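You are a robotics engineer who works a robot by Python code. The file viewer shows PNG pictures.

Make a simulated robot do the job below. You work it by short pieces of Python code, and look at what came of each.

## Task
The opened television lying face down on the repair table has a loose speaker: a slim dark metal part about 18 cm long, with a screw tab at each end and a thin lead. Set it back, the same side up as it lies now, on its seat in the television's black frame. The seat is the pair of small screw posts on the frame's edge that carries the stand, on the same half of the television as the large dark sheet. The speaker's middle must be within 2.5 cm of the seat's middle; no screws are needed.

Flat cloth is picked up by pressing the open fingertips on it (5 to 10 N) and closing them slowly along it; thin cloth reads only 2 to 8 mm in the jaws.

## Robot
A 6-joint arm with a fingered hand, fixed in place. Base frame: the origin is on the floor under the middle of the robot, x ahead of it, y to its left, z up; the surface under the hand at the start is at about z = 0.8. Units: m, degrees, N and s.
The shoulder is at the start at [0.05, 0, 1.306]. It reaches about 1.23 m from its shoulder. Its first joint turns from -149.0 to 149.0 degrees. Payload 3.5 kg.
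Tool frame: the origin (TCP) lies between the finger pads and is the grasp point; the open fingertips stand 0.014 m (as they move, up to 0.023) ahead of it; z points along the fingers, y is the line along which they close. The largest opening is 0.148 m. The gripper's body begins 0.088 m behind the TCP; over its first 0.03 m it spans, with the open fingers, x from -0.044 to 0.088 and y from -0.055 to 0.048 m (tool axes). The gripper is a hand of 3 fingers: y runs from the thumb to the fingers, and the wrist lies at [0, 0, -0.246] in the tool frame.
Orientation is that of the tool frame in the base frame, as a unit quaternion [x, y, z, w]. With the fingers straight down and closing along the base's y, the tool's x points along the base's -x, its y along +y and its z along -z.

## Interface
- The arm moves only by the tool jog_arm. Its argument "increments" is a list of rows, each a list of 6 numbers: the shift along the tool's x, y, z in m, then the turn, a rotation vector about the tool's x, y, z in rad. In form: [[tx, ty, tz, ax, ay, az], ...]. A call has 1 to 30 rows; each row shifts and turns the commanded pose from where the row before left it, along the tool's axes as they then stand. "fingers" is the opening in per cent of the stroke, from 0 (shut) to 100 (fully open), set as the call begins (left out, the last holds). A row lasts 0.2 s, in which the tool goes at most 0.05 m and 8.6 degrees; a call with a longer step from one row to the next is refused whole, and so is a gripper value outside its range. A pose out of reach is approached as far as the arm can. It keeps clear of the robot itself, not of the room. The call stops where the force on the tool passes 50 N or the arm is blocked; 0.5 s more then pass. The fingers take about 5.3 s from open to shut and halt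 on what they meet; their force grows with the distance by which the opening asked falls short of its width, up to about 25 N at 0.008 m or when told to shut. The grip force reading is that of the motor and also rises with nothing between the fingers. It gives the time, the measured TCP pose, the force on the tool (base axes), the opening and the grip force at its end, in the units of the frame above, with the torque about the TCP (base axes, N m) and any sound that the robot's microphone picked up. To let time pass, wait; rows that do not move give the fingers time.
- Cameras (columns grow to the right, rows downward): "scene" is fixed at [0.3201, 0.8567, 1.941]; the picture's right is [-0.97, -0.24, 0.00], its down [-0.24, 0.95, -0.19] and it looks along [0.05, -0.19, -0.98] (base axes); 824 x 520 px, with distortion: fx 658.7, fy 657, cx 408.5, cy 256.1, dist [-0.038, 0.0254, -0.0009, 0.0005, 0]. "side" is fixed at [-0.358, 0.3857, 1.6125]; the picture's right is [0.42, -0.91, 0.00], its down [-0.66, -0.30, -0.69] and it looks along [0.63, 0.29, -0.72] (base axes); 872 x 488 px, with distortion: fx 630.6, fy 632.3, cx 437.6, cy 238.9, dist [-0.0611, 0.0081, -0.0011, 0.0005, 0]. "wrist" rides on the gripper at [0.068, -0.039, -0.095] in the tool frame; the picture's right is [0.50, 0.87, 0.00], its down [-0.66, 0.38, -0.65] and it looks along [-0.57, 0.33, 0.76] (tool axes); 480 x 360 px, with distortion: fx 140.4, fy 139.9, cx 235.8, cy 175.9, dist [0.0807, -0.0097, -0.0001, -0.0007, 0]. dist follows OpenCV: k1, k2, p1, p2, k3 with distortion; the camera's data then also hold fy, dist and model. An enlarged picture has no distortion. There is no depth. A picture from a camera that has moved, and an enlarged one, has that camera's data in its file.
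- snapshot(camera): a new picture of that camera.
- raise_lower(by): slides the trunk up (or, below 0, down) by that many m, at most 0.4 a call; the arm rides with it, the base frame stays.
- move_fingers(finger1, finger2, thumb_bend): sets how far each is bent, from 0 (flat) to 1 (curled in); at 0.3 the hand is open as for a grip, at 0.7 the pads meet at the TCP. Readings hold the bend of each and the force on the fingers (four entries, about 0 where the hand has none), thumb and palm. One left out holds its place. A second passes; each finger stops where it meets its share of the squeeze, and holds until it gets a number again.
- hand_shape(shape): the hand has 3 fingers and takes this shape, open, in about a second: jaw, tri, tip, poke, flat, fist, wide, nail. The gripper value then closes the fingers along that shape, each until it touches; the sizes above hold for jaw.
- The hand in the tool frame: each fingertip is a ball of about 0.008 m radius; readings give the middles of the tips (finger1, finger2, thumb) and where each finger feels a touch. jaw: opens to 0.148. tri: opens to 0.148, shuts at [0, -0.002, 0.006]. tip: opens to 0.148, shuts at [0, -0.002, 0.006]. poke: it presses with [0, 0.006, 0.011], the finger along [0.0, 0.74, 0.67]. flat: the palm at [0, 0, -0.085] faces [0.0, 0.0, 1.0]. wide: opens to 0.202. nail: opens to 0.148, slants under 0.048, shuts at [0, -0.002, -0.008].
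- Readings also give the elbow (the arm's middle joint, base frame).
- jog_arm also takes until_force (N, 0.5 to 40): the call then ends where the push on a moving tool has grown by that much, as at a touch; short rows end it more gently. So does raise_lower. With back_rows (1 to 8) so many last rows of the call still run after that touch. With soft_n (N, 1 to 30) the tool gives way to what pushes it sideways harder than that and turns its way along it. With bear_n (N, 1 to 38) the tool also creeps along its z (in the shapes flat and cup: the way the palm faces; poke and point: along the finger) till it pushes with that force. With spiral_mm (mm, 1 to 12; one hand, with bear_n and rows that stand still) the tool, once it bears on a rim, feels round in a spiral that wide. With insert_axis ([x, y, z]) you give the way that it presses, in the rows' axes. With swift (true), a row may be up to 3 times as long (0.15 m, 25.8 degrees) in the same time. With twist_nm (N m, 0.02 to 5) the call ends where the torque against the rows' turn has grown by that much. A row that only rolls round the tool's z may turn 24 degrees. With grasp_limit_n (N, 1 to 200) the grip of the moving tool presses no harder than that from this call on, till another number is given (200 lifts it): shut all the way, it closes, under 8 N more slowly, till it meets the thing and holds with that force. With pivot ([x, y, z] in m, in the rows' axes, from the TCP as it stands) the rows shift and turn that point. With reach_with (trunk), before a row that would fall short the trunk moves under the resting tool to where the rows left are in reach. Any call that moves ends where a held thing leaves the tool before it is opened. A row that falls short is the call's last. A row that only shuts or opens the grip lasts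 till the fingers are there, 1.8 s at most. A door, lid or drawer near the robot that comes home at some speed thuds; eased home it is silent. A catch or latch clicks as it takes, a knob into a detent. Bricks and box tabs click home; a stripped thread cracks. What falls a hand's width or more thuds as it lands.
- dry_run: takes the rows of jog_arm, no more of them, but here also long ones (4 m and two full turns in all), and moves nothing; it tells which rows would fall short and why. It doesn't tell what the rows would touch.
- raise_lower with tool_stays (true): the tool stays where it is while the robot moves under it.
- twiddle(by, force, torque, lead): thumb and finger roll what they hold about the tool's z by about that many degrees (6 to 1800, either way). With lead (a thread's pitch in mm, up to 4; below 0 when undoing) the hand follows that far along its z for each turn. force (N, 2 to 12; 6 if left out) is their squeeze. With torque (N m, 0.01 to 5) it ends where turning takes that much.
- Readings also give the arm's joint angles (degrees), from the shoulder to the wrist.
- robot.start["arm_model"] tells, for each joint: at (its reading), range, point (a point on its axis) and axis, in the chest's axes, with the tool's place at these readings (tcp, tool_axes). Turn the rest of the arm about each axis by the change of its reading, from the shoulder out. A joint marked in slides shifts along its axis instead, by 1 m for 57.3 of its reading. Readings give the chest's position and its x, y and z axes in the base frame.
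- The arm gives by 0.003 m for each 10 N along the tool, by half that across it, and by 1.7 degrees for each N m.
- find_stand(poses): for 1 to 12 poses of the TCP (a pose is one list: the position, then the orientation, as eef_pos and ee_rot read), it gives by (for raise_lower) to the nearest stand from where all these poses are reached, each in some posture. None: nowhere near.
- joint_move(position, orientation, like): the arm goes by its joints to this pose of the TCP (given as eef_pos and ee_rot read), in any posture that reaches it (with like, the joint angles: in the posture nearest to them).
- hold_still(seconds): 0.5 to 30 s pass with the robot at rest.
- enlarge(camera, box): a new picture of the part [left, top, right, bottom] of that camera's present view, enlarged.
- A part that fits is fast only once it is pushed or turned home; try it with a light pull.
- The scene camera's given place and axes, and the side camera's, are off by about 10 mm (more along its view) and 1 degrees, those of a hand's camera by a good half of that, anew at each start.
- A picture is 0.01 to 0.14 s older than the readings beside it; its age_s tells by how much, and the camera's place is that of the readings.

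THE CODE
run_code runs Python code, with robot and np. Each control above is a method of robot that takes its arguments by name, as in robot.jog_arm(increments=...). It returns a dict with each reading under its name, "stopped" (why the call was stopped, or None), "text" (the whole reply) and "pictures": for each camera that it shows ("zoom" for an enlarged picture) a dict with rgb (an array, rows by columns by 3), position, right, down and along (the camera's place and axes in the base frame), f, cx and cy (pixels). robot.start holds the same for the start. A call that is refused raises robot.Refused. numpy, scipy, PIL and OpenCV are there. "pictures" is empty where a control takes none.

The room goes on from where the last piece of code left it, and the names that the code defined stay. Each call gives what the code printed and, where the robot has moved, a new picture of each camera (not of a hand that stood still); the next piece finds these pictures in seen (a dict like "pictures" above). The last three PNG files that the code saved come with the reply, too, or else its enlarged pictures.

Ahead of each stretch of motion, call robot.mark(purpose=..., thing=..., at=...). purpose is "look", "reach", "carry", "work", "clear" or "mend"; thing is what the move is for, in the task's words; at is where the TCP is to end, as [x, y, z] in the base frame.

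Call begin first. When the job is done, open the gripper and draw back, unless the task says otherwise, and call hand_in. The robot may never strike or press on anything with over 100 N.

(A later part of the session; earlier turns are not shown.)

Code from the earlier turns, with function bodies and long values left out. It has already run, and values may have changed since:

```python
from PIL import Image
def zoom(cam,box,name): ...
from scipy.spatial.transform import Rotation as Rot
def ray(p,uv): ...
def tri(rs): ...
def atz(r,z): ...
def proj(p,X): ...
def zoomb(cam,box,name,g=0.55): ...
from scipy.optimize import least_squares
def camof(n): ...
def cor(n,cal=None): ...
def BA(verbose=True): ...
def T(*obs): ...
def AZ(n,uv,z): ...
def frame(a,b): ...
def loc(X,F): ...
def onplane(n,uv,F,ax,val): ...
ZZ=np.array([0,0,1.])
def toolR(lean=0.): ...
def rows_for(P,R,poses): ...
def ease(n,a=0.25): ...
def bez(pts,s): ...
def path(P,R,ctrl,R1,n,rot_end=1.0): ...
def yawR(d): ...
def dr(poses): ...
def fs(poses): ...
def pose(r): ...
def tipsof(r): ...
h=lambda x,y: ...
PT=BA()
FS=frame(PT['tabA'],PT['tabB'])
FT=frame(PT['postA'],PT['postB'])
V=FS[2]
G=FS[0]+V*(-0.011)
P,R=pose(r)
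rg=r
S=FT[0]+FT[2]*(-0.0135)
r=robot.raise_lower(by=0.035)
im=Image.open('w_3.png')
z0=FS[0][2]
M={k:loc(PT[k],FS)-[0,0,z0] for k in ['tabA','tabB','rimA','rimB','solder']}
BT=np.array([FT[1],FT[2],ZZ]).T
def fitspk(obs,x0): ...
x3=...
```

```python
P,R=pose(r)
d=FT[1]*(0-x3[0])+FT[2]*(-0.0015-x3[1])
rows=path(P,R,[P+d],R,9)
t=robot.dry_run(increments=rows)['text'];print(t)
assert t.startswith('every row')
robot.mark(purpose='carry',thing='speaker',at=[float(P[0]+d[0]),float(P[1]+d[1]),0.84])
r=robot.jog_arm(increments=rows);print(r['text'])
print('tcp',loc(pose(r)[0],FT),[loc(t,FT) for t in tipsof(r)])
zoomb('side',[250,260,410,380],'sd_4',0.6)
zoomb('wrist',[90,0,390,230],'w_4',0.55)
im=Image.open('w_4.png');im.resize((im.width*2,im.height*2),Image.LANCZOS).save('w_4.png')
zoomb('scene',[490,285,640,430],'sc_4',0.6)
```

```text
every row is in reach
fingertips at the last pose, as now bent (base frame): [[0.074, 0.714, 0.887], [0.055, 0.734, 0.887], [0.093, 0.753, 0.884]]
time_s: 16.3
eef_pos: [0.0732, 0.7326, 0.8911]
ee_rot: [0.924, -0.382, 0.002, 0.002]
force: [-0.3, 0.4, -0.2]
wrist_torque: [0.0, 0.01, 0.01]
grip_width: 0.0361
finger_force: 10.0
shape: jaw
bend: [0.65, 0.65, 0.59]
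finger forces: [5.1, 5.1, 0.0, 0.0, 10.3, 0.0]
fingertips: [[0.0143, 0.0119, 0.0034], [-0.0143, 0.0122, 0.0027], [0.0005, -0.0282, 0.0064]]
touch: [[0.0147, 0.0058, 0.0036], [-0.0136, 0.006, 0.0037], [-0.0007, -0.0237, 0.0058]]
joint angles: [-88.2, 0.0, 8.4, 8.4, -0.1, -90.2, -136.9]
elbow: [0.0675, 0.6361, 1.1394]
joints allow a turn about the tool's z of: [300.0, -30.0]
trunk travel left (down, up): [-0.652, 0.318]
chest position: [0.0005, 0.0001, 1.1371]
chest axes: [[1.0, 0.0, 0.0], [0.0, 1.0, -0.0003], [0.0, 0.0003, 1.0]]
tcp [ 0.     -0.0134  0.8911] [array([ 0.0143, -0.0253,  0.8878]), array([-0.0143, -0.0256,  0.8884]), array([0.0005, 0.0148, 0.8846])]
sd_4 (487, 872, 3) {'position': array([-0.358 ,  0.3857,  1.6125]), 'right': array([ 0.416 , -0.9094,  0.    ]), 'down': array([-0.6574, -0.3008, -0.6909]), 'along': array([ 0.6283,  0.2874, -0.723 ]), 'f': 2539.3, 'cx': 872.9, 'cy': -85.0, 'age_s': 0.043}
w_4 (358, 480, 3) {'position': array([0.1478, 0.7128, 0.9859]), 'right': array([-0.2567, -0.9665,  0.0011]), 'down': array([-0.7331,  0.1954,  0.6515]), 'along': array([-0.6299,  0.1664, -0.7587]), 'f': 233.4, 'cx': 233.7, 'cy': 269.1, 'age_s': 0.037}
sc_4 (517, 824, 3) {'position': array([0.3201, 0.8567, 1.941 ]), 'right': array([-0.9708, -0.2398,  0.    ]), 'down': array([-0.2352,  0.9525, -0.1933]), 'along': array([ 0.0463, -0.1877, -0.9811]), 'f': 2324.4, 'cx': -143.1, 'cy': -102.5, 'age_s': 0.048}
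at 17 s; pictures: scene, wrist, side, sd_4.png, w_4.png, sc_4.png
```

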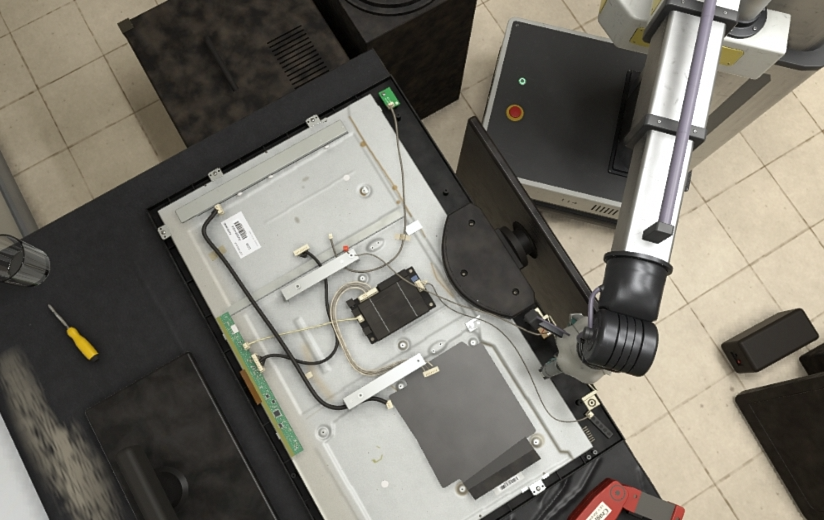

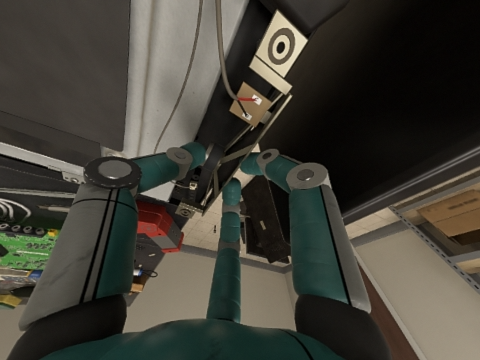

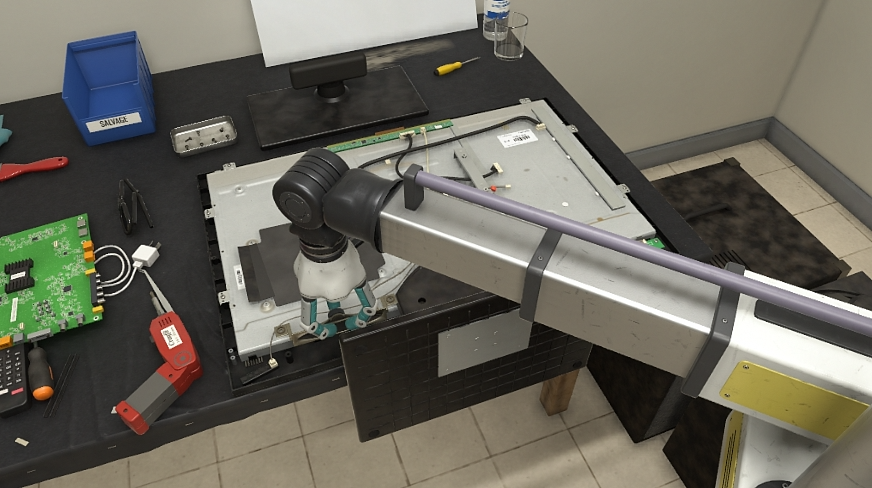

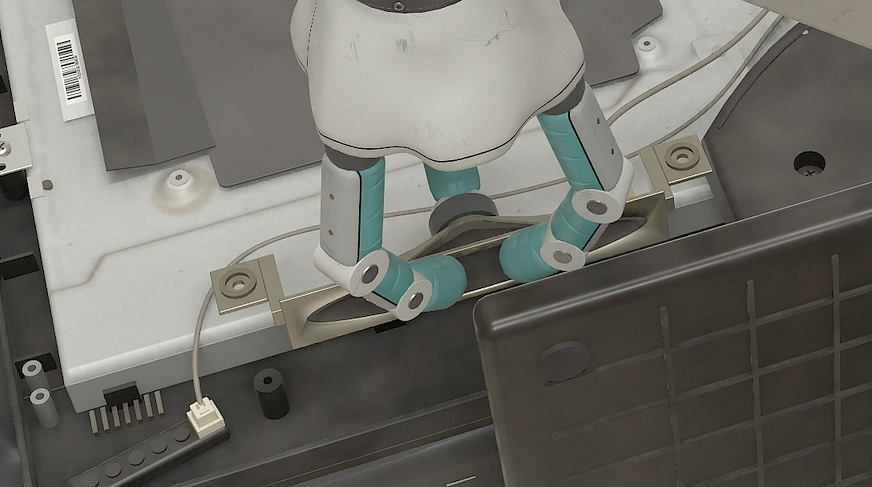

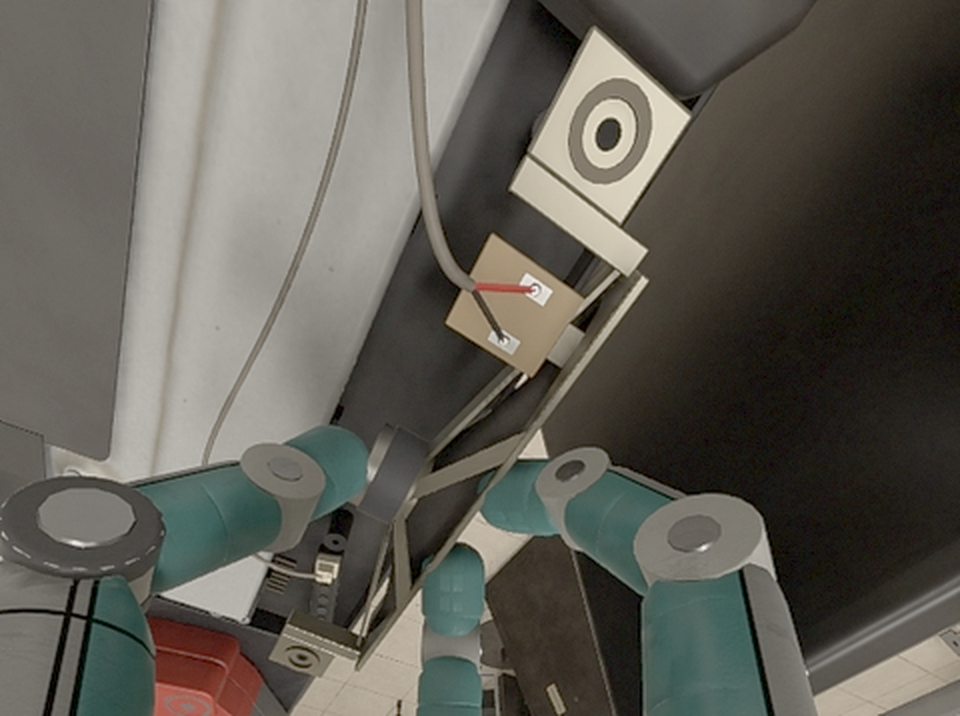

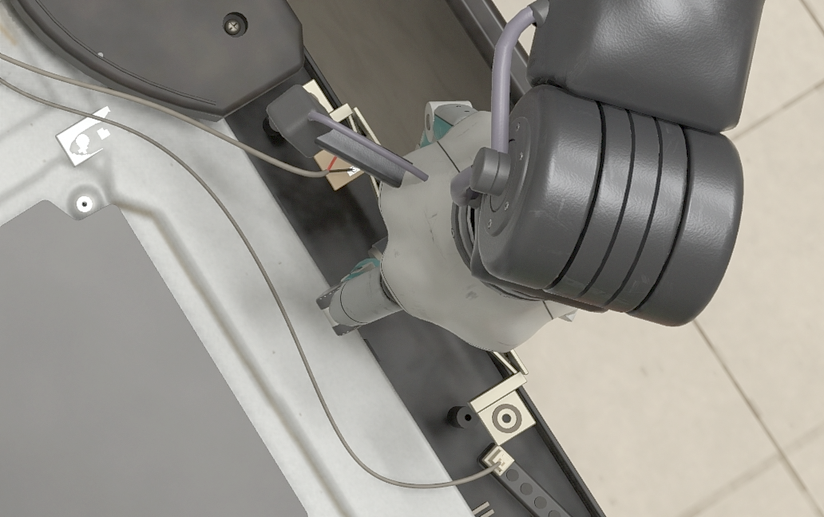

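```python
x4=fitspk([('tabA','sd_4',(682.5,155.5)),('tabB','sd_4',(238,284)),('rimB','sd_4',(279,301)),('botB','sd_4',(293,349)),
 ('tabA','w_4',h(609,133)),('tabB','w_4',h(302,657)),('rimA','w_4',h(647,280)),('rimB','w_4',h(358,669)),('solder','w_4',h(536,290)),('tabB','sc_4',(506.5,418.5))],[0,0,.885])
print('postB in wrist',2*proj(cor('w_4'),PT['postB']))
if abs(x4[0])<0.003 and -0.0045<x4[1]<0.002 and abs(np.degrees(x4[5]))<1.5:
    r=robot.raise_lower(by=float(0.833-r['eef_pos'][2]),until_force=2.5);print(r['text'])
    print('tcp',loc(pose(r)[0],FT),[loc(t,FT) for t in tipsof(r)])
    zoomb('side',[250,290,390,385],'sd_5',0.6)
    zoomb('wrist',[90,0,390,230],'w_5',0.55)
    im=Image.open('w_5.png');im.resize((im.width*2,im.height*2),Image.LANCZOS).save('w_5.png')
    zoomb('scene',[490,285,640,430],'sc_5',0.6)
```

```text
spk in seat frame [-0.0005 -0.0007  0.887 ] rot deg [-2.7484 -0.0387  0.1271] rms 0.7904227921861833
postB in wrist [[334.5263 542.674 ]]
time_s: 20.8
eef_pos: [0.0711, 0.7331, 0.8359]
ee_rot: [0.924, -0.382, 0.002, 0.002]
force: [-0.5, -1.1, -1.0]
wrist_torque: [-0.01, -0.01, 0.0]
grip_width: 0.0357
finger_force: 9.6
shape: jaw
bend: [0.65, 0.65, 0.59]
finger forces: [5.5, 5.3, 0.0, 0.1, 11.3, 0.0]
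fingertips: [[0.0143, 0.0119, 0.0034], [-0.0143, 0.0122, 0.0027], [0.0005, -0.0282, 0.0064]]
touch: [[0.014, 0.0075, 0.0037], [-0.0136, 0.0072, 0.004], [-0.0001, -0.0236, 0.006]]
joint angles: [-88.3, 0.0, 8.4, 8.4, -0.1, -90.1, -136.8]
elbow: [0.0681, 0.632, 1.0823]
trunk travel left (down, up): [-0.596, 0.374]
chest position: [-0.0006, -0.0005, 1.0804]
chest axes: [[1.0, 0.0001, 0.0001], [-0.0001, 1.0, -0.0002], [-0.0001, 0.0002, 1.0]]
stopped: the force on the tool changed by as much as was asked; the commanded pose is now the measured one
tcp [-0.0018 -0.0145  0.8359] [array([ 0.0125, -0.0264,  0.8326]), array([-0.0161, -0.0267,  0.8332]), array([-0.0013,  0.0137,  0.8294])]
sd_5 (487, 872, 3) {'position': array([-0.358 ,  0.3857,  1.6125]), 'right': array([ 0.416 , -0.9094,  0.    ]), 'down': array([-0.6574, -0.3008, -0.6909]), 'along': array([ 0.6283,  0.2874, -0.723 ]), 'f': 3196.3, 'cx': 1036.8, 'cy': -258.8, 'age_s': 0.045}
w_5 (358, 480, 3) {'position': array([0.1481, 0.712 , 0.9293]), 'right': array([-0.2574, -0.9663,  0.0014]), 'down': array([-0.7335,  0.1964,  0.6506]), 'along': array([-0.629 ,  0.1664, -0.7593]), 'f': 233.4, 'cx': 233.7, 'cy': 269.1, 'age_s': 0.039}
sc_5 (517, 824, 3) {'position': array([0.3201, 0.8567, 1.941 ]), 'right': array([-0.9708, -0.2398,  0.    ]), 'down': array([-0.2352,  0.9525, -0.1933]), 'along': array([ 0.0463, -0.1877, -0.9811]), 'f': 2324.4, 'cx': -143.1, 'cy': -102.5, 'age_s': 0.049}
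at 21 s; pictures: scene, wrist, side, sd_5.png, w_5.png, sc_5.png
```

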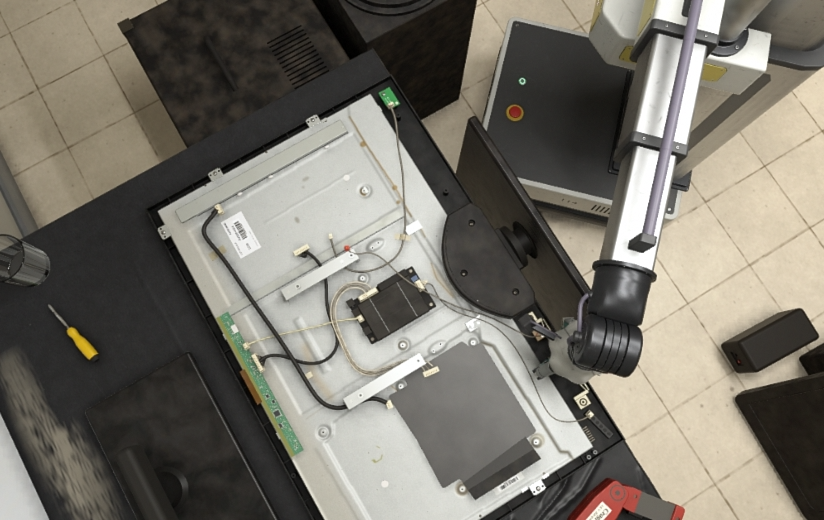

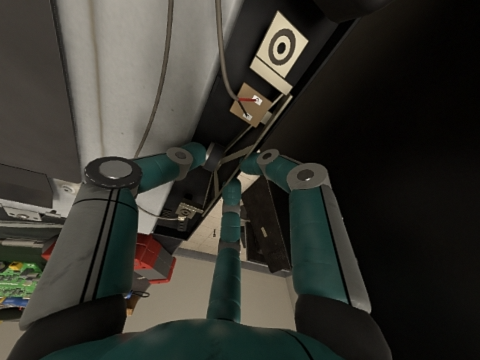

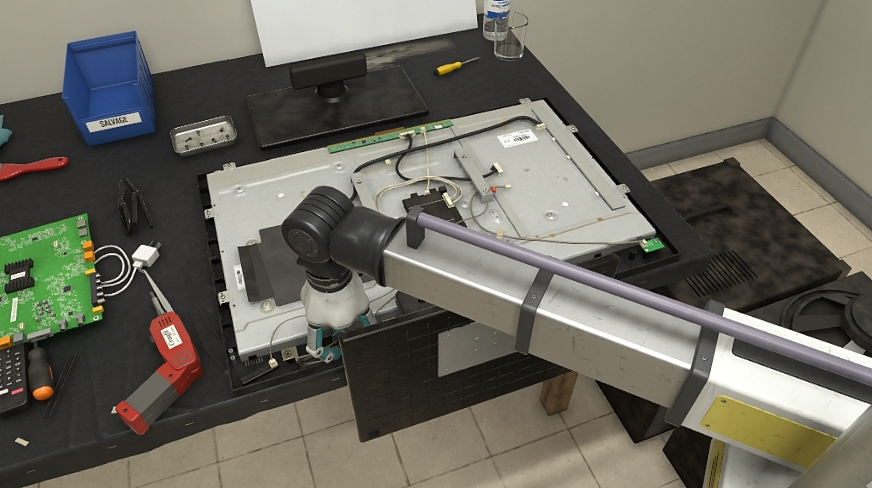

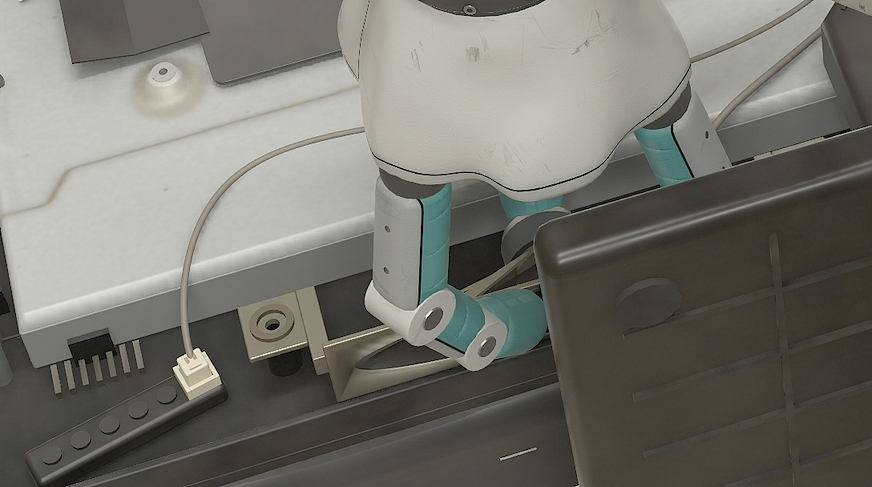

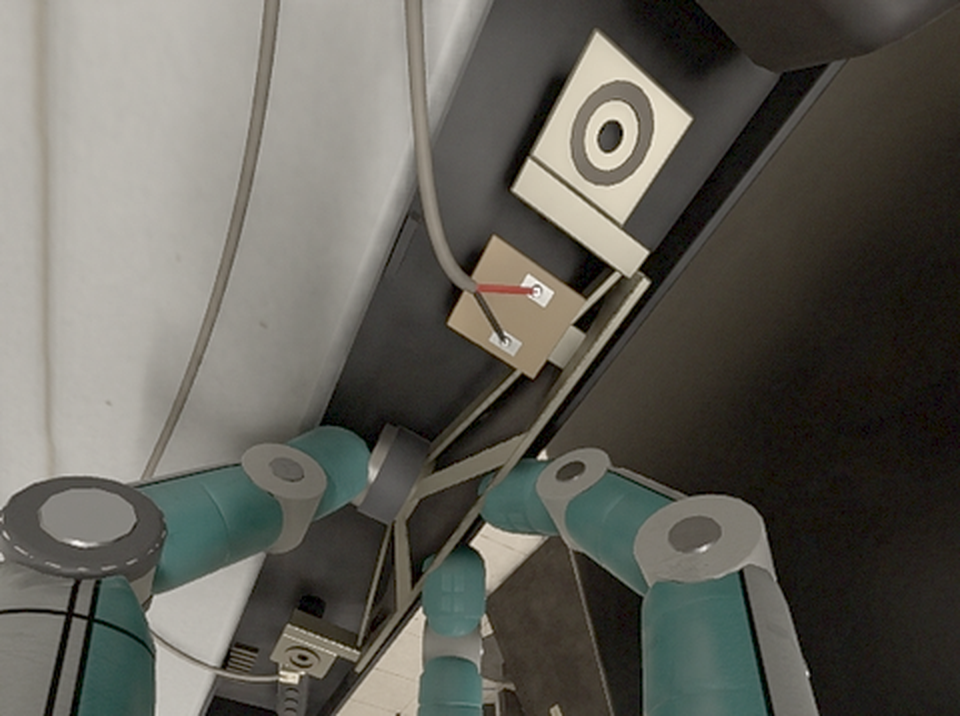

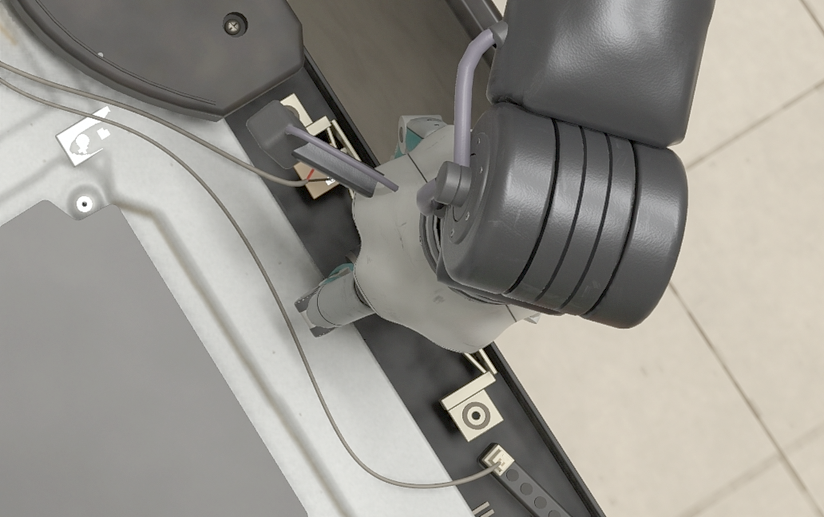

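```python
x5=fitspk([('tabB','sd_5',(271.5,323)),('rimB','sd_5',(324,345)),
 ('tabA','w_5',h(610,135)),('tabB','w_5',h(302,657)),('rimA','w_5',h(649,281)),('rimB','w_5',h(358,670)),('solder','w_5',h(538,291)),('tabB','sc_5',(476,415))],[0,0,.83])
if x5[2]<0.836 and abs(x5[1])<0.005:
    P,R=pose(r)
    robot.mark(purpose='clear',thing='speaker',at=[float(P[0]),float(P[1]),1.02])
    r=robot.move_fingers(finger1=0.53,finger2=0.53,thumb_bend=0.58);print(r['text'])
    print('tcp',loc(pose(r)[0],FT),[loc(t,FT) for t in tipsof(r)])
    zoomb('side',[250,290,390,385],'sd_6',0.6)
    zoomb('wrist',[90,0,390,230],'w_6',0.55)
    im=Image.open('w_6.png');im.resize((im.width*2,im.height*2),Image.LANCZOS).save('w_6.png')
    zoomb('scene',[490,285,640,430],'sc_6',0.6)
```

```text
spk in seat frame [-0.0001 -0.0016  0.8304] rot deg [-2.2734  0.2125  0.2539] rms 1.2362919503100662
time_s: 22.1
eef_pos: [0.0727, 0.7316, 0.8354]
ee_rot: [0.924, -0.382, 0.002, -0.001]
force: [-2.1, -2.0, 2.9]
mean force: [-2.26, -2.03, 1.62]
wrist_torque: [0.05, -0.06, 0.0]
grip_width: 0.0397
finger_force: 2.2
shape: fingers
bend: [0.58, 0.58, 0.59]
finger forces: [0.0, 0.0, 0.0, 0.1, 4.6, 0.1]
fingertips: [[0.0268, 0.0187, 0.0025], [-0.0261, 0.0191, 0.0013], [0.0002, -0.0284, 0.0062]]
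touch: [-, -, [-0.0003, -0.0373, 0.0057]]
joint angles: [-88.3, 0.0, 8.4, 8.4, -0.2, -90.1, -136.8]
elbow: [0.0676, 0.634, 1.0836]
trunk travel left (down, up): [-0.596, 0.374]
chest position: [-0.0007, -0.0009, 1.0804]
chest axes: [[1.0, 0.0001, 0.0002], [-0.0001, 1.0, 0.0002], [-0.0002, -0.0002, 1.0]]
tcp [ 0.0004 -0.0144  0.8354] [array([ 0.0272, -0.0331,  0.8329]), array([-0.0257, -0.0335,  0.834 ]), array([0.0006, 0.014 , 0.8293])]
sd_6 (487, 872, 3) {'position': array([-0.358 ,  0.3857,  1.6125]), 'right': array([ 0.416 , -0.9094,  0.    ]), 'down': array([-0.6574, -0.3008, -0.6909]), 'along': array([ 0.6283,  0.2874, -0.723 ]), 'f': 3196.3, 'cx': 1036.8, 'cy': -258.8, 'age_s': 0.032}
w_6 (358, 480, 3) {'position': array([0.1467, 0.7121, 0.9302]), 'right': array([-0.2564, -0.9665, -0.0004]), 'down': array([-0.7341,  0.1945,  0.6507]), 'along': array([-0.6288,  0.1672, -0.7593]), 'f': 233.4, 'cx': 233.7, 'cy': 269.1, 'age_s': 0.026}
sc_6 (517, 824, 3) {'position': array([0.3201, 0.8567, 1.941 ]), 'right': array([-0.9708, -0.2398,  0.    ]), 'down': array([-0.2352,  0.9525, -0.1933]), 'along': array([ 0.0463, -0.1877, -0.9811]), 'f': 2324.4, 'cx': -143.1, 'cy': -102.5, 'age_s': 0.036}
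at 22 s; pictures: scene, wrist, side, sd_6.png, w_6.png, sc_6.png
```

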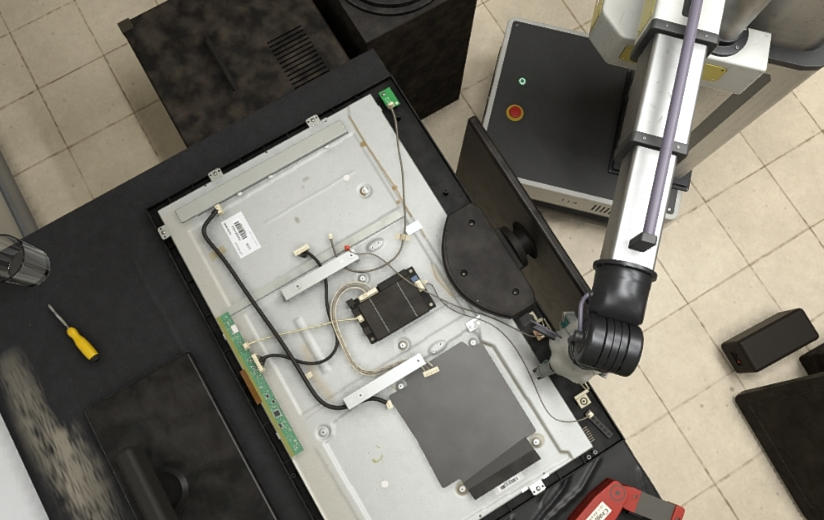

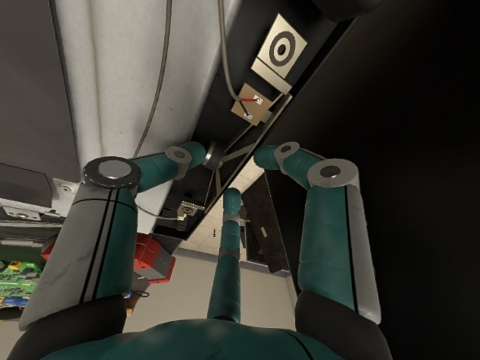

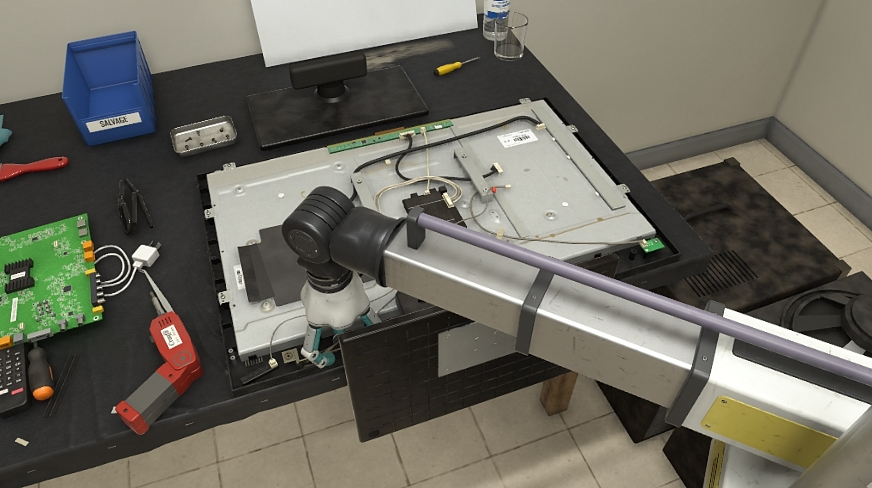

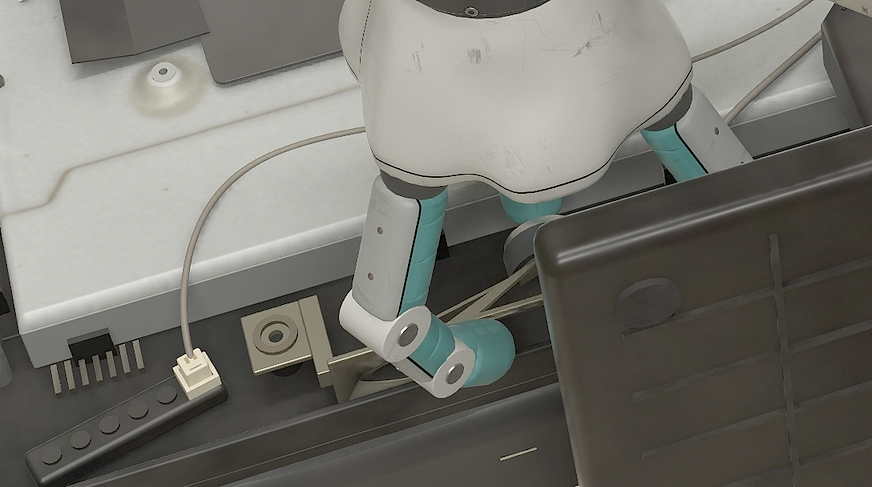

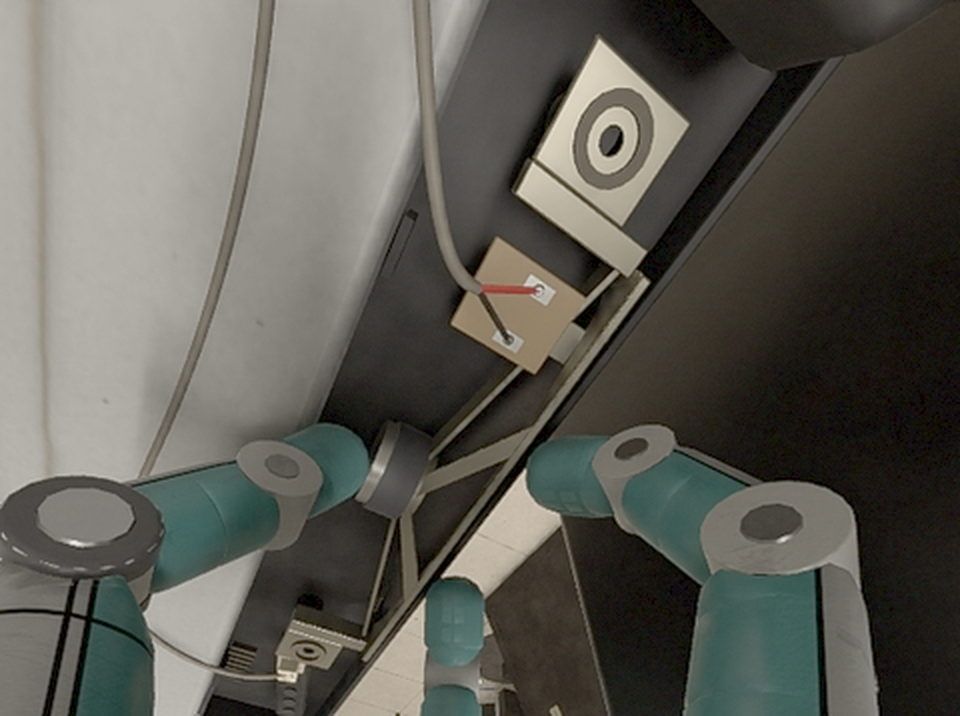

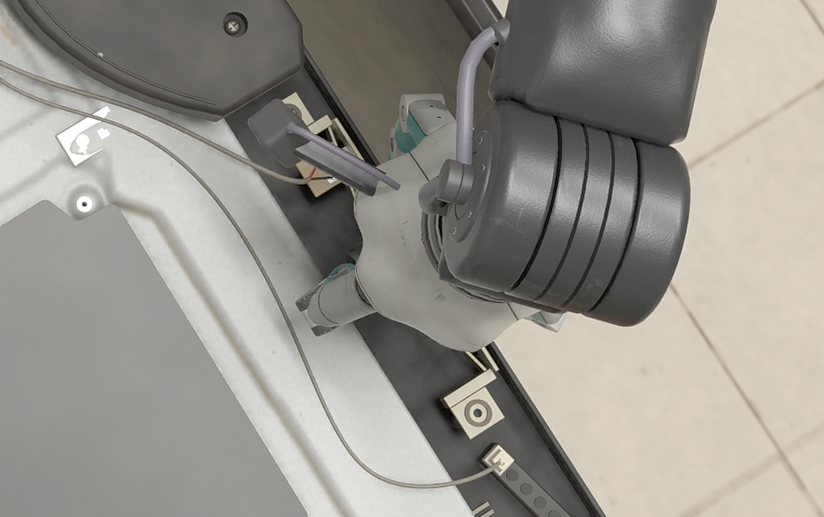

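```python
P,R=pose(r)
robot.mark(purpose='clear',thing='speaker',at=[float(P[0]),float(P[1]),float(P[2]+0.2)])
r=robot.raise_lower(by=0.2);print(r['text'])
if not r['stopped']:
    r=robot.jog_arm(increments=[[0]*6],fingers=100);print(r['text'])
zoomb('side',[250,290,390,385],'sd_7',0.6)
zoomb('wrist',[170,50,310,160],'w_7',0.55)
im=Image.open('w_7.png');im.resize((im.width*2,im.height*2),Image.LANCZOS).save('w_7.png')
zoomb('scene',[490,285,640,430],'sc_7',0.6)
```

```text
time_s: 24.9
eef_pos: [0.0729, 0.7322, 1.0357]
ee_rot: [0.924, -0.382, 0.002, 0.0]
force: [0.5, -0.6, 0.4]
wrist_torque: [0.01, -0.01, 0.0]
grip_width: 0.0477
finger_force: 0.2
shape: fingers
bend: [0.53, 0.53, 0.57]
finger forces: [0.0, 0.0, 0.0, 0.0, 0.1, 0.0]
fingertips: [[0.0336, 0.0195, 0.006], [-0.0342, 0.0199, 0.0056], [0.0003, -0.032, 0.0056]]
joint angles: [-88.3, 0.0, 8.4, 8.4, -0.1, -90.2, -136.8]
elbow: [0.0683, 0.6317, 1.2812]
trunk travel left (down, up): [-0.796, 0.174]
chest position: [0.0001, 0.0007, 1.2806]
chest axes: [[1.0, 0.0, 0.0], [0.0, 1.0, -0.0001], [0.0, 0.0001, 1.0]]
time_s: 26.9
eef_pos: [0.0728, 0.7323, 1.0357]
ee_rot: [0.924, -0.382, 0.002, 0.0]
force: [-0.7, -0.3, -0.3]
mean force: [0.1, -0.09, -0.11]
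wrist_torque: [-0.01, 0.01, 0.02]
grip_width: 0.1475
finger_force: 0.1
shape: jaw
bend: [0.3, 0.3, 0.3]
finger forces: [0.0, 0.0, 0.0, 0.0, 0.0, 0.0]
fingertips: [[0.0711, 0.0407, 0.0061], [-0.0714, 0.0406, 0.0066], [-0.0001, -0.082, 0.0054]]
joint angles: [-88.3, 0.0, 8.4, 8.4, -0.1, -90.2, -136.8]
elbow: [0.0683, 0.6317, 1.2812]
joints allow a turn about the tool's z of: [310.0, -30.0]
trunk travel left (down, up): [-0.796, 0.174]
chest position: [0.0001, 0.0007, 1.2806]
chest axes: [[1.0, 0.0, 0.0], [0.0, 1.0, -0.0002], [0.0, 0.0002, 1.0]]
sd_7 (487, 872, 3) {'position': array([-0.358 ,  0.3857,  1.6125]), 'right': array([ 0.416 , -0.9094,  0.    ]), 'down': array([-0.6574, -0.3008, -0.6909]), 'along': array([ 0.6283,  0.2874, -0.723 ]), 'f': 3196.3, 'cx': 1036.8, 'cy': -258.8, 'age_s': 0.029}
w_7 (358, 480, 3) {'position': array([0.1486, 0.7123, 1.1302]), 'right': array([-0.2569, -0.9664,  0.0023]), 'down': array([-0.7315,  0.1959,  0.6531]), 'along': array([-0.6317,  0.1661, -0.7572]), 'f': 482.7, 'cx': 226.0, 'cy': 412.1, 'age_s': 0.023}
sc_7 (517, 824, 3) {'position': array([0.3201, 0.8567, 1.941 ]), 'right': array([-0.9708, -0.2398,  0.    ]), 'down': array([-0.2352,  0.9525, -0.1933]), 'along': array([ 0.0463, -0.1877, -0.9811]), 'f': 2324.4, 'cx': -143.1, 'cy': -102.5, 'age_s': 0.033}
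at 27 s; pictures: scene, wrist, side, sd_7.png, w_7.png, sc_7.png
```

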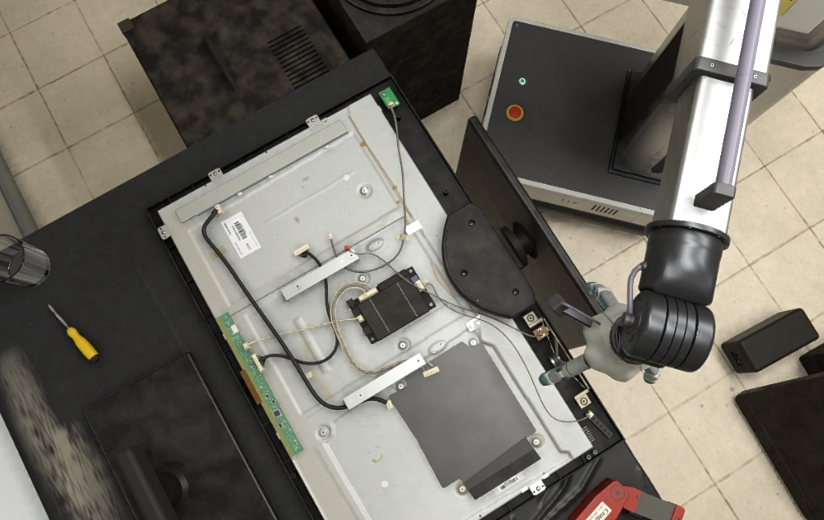

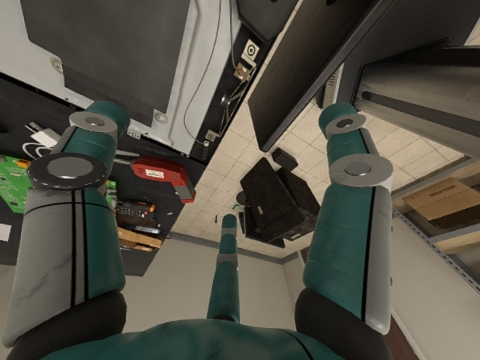

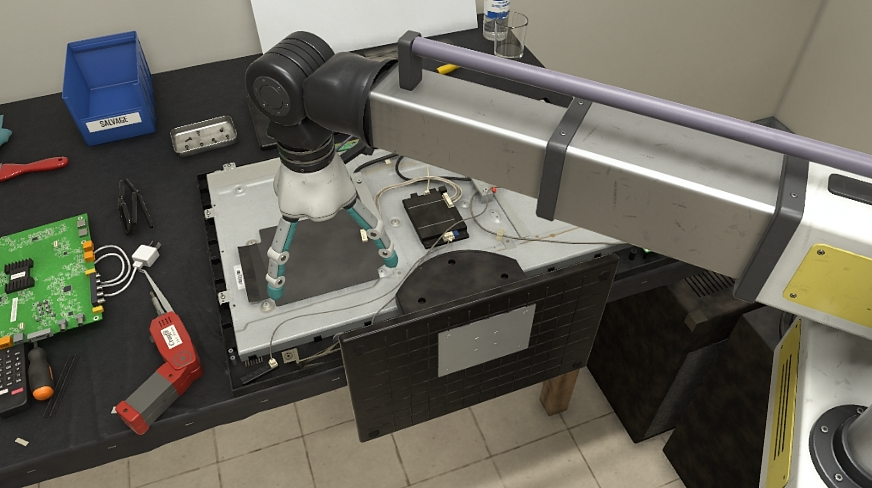

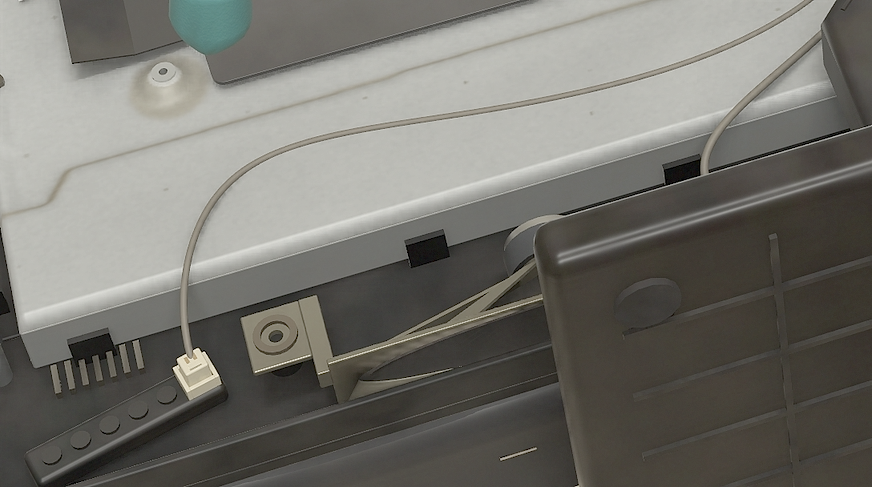

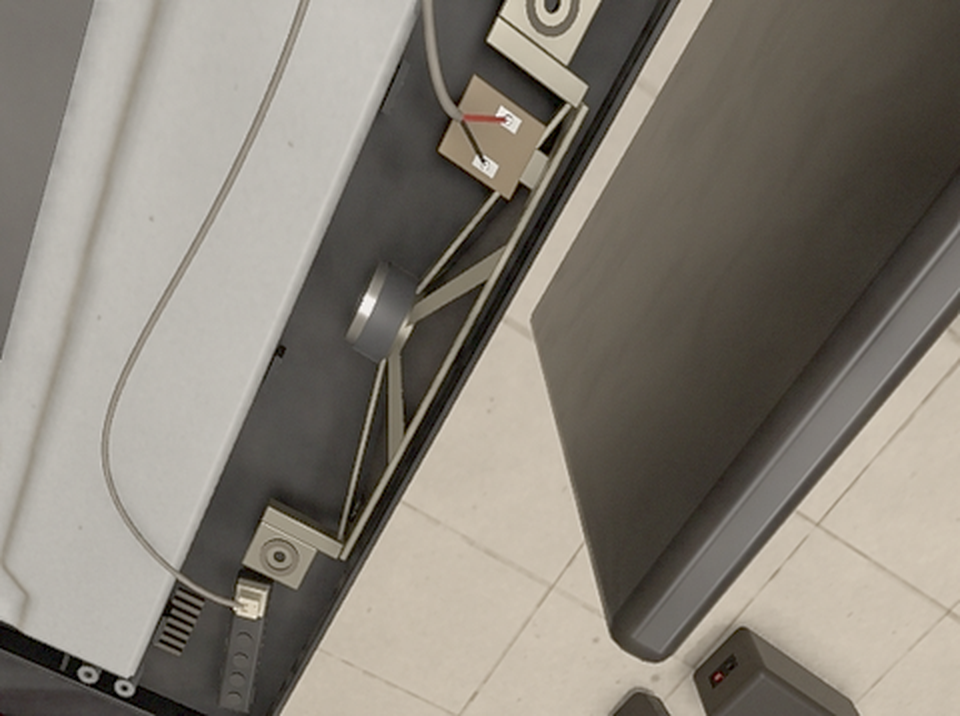

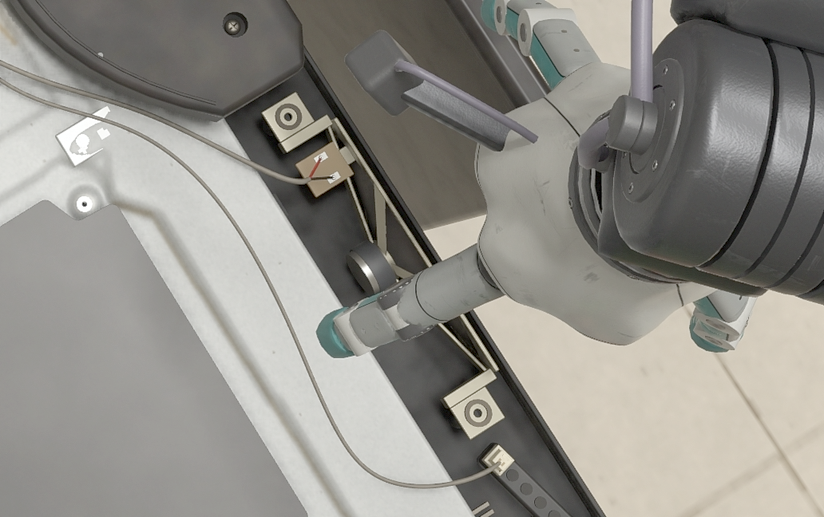

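```python
x7=fitspk([('tabB','sd_7',(276,336)),('rimB','sd_7',(329,359)),('tabA','sc_7',(288,116)),('tabB','sc_7',(478,412.5)),('rimA','sc_7',(337,119)),('rimB','sc_7',(497,368)),
 ('tabB','w_7',h(280,557)),('rimA','w_7',h(587,106)),('rimB','w_7',h(344,559)),('solder','w_7',h(508,120))],[0,0,.83])
print('offset mm',1000*np.linalg.norm(x7[:2]))
```

```text
spk in seat frame [-0.0002 -0.0044  0.8308] rot deg [ 0.5032 -1.1915  0.5514] rms 0.689536120475859
offset mm 4.401172860305892
at 27 s; pictures: none, as the robot has not moved
```

Request:
hand_in()

```text
Handed in.
```

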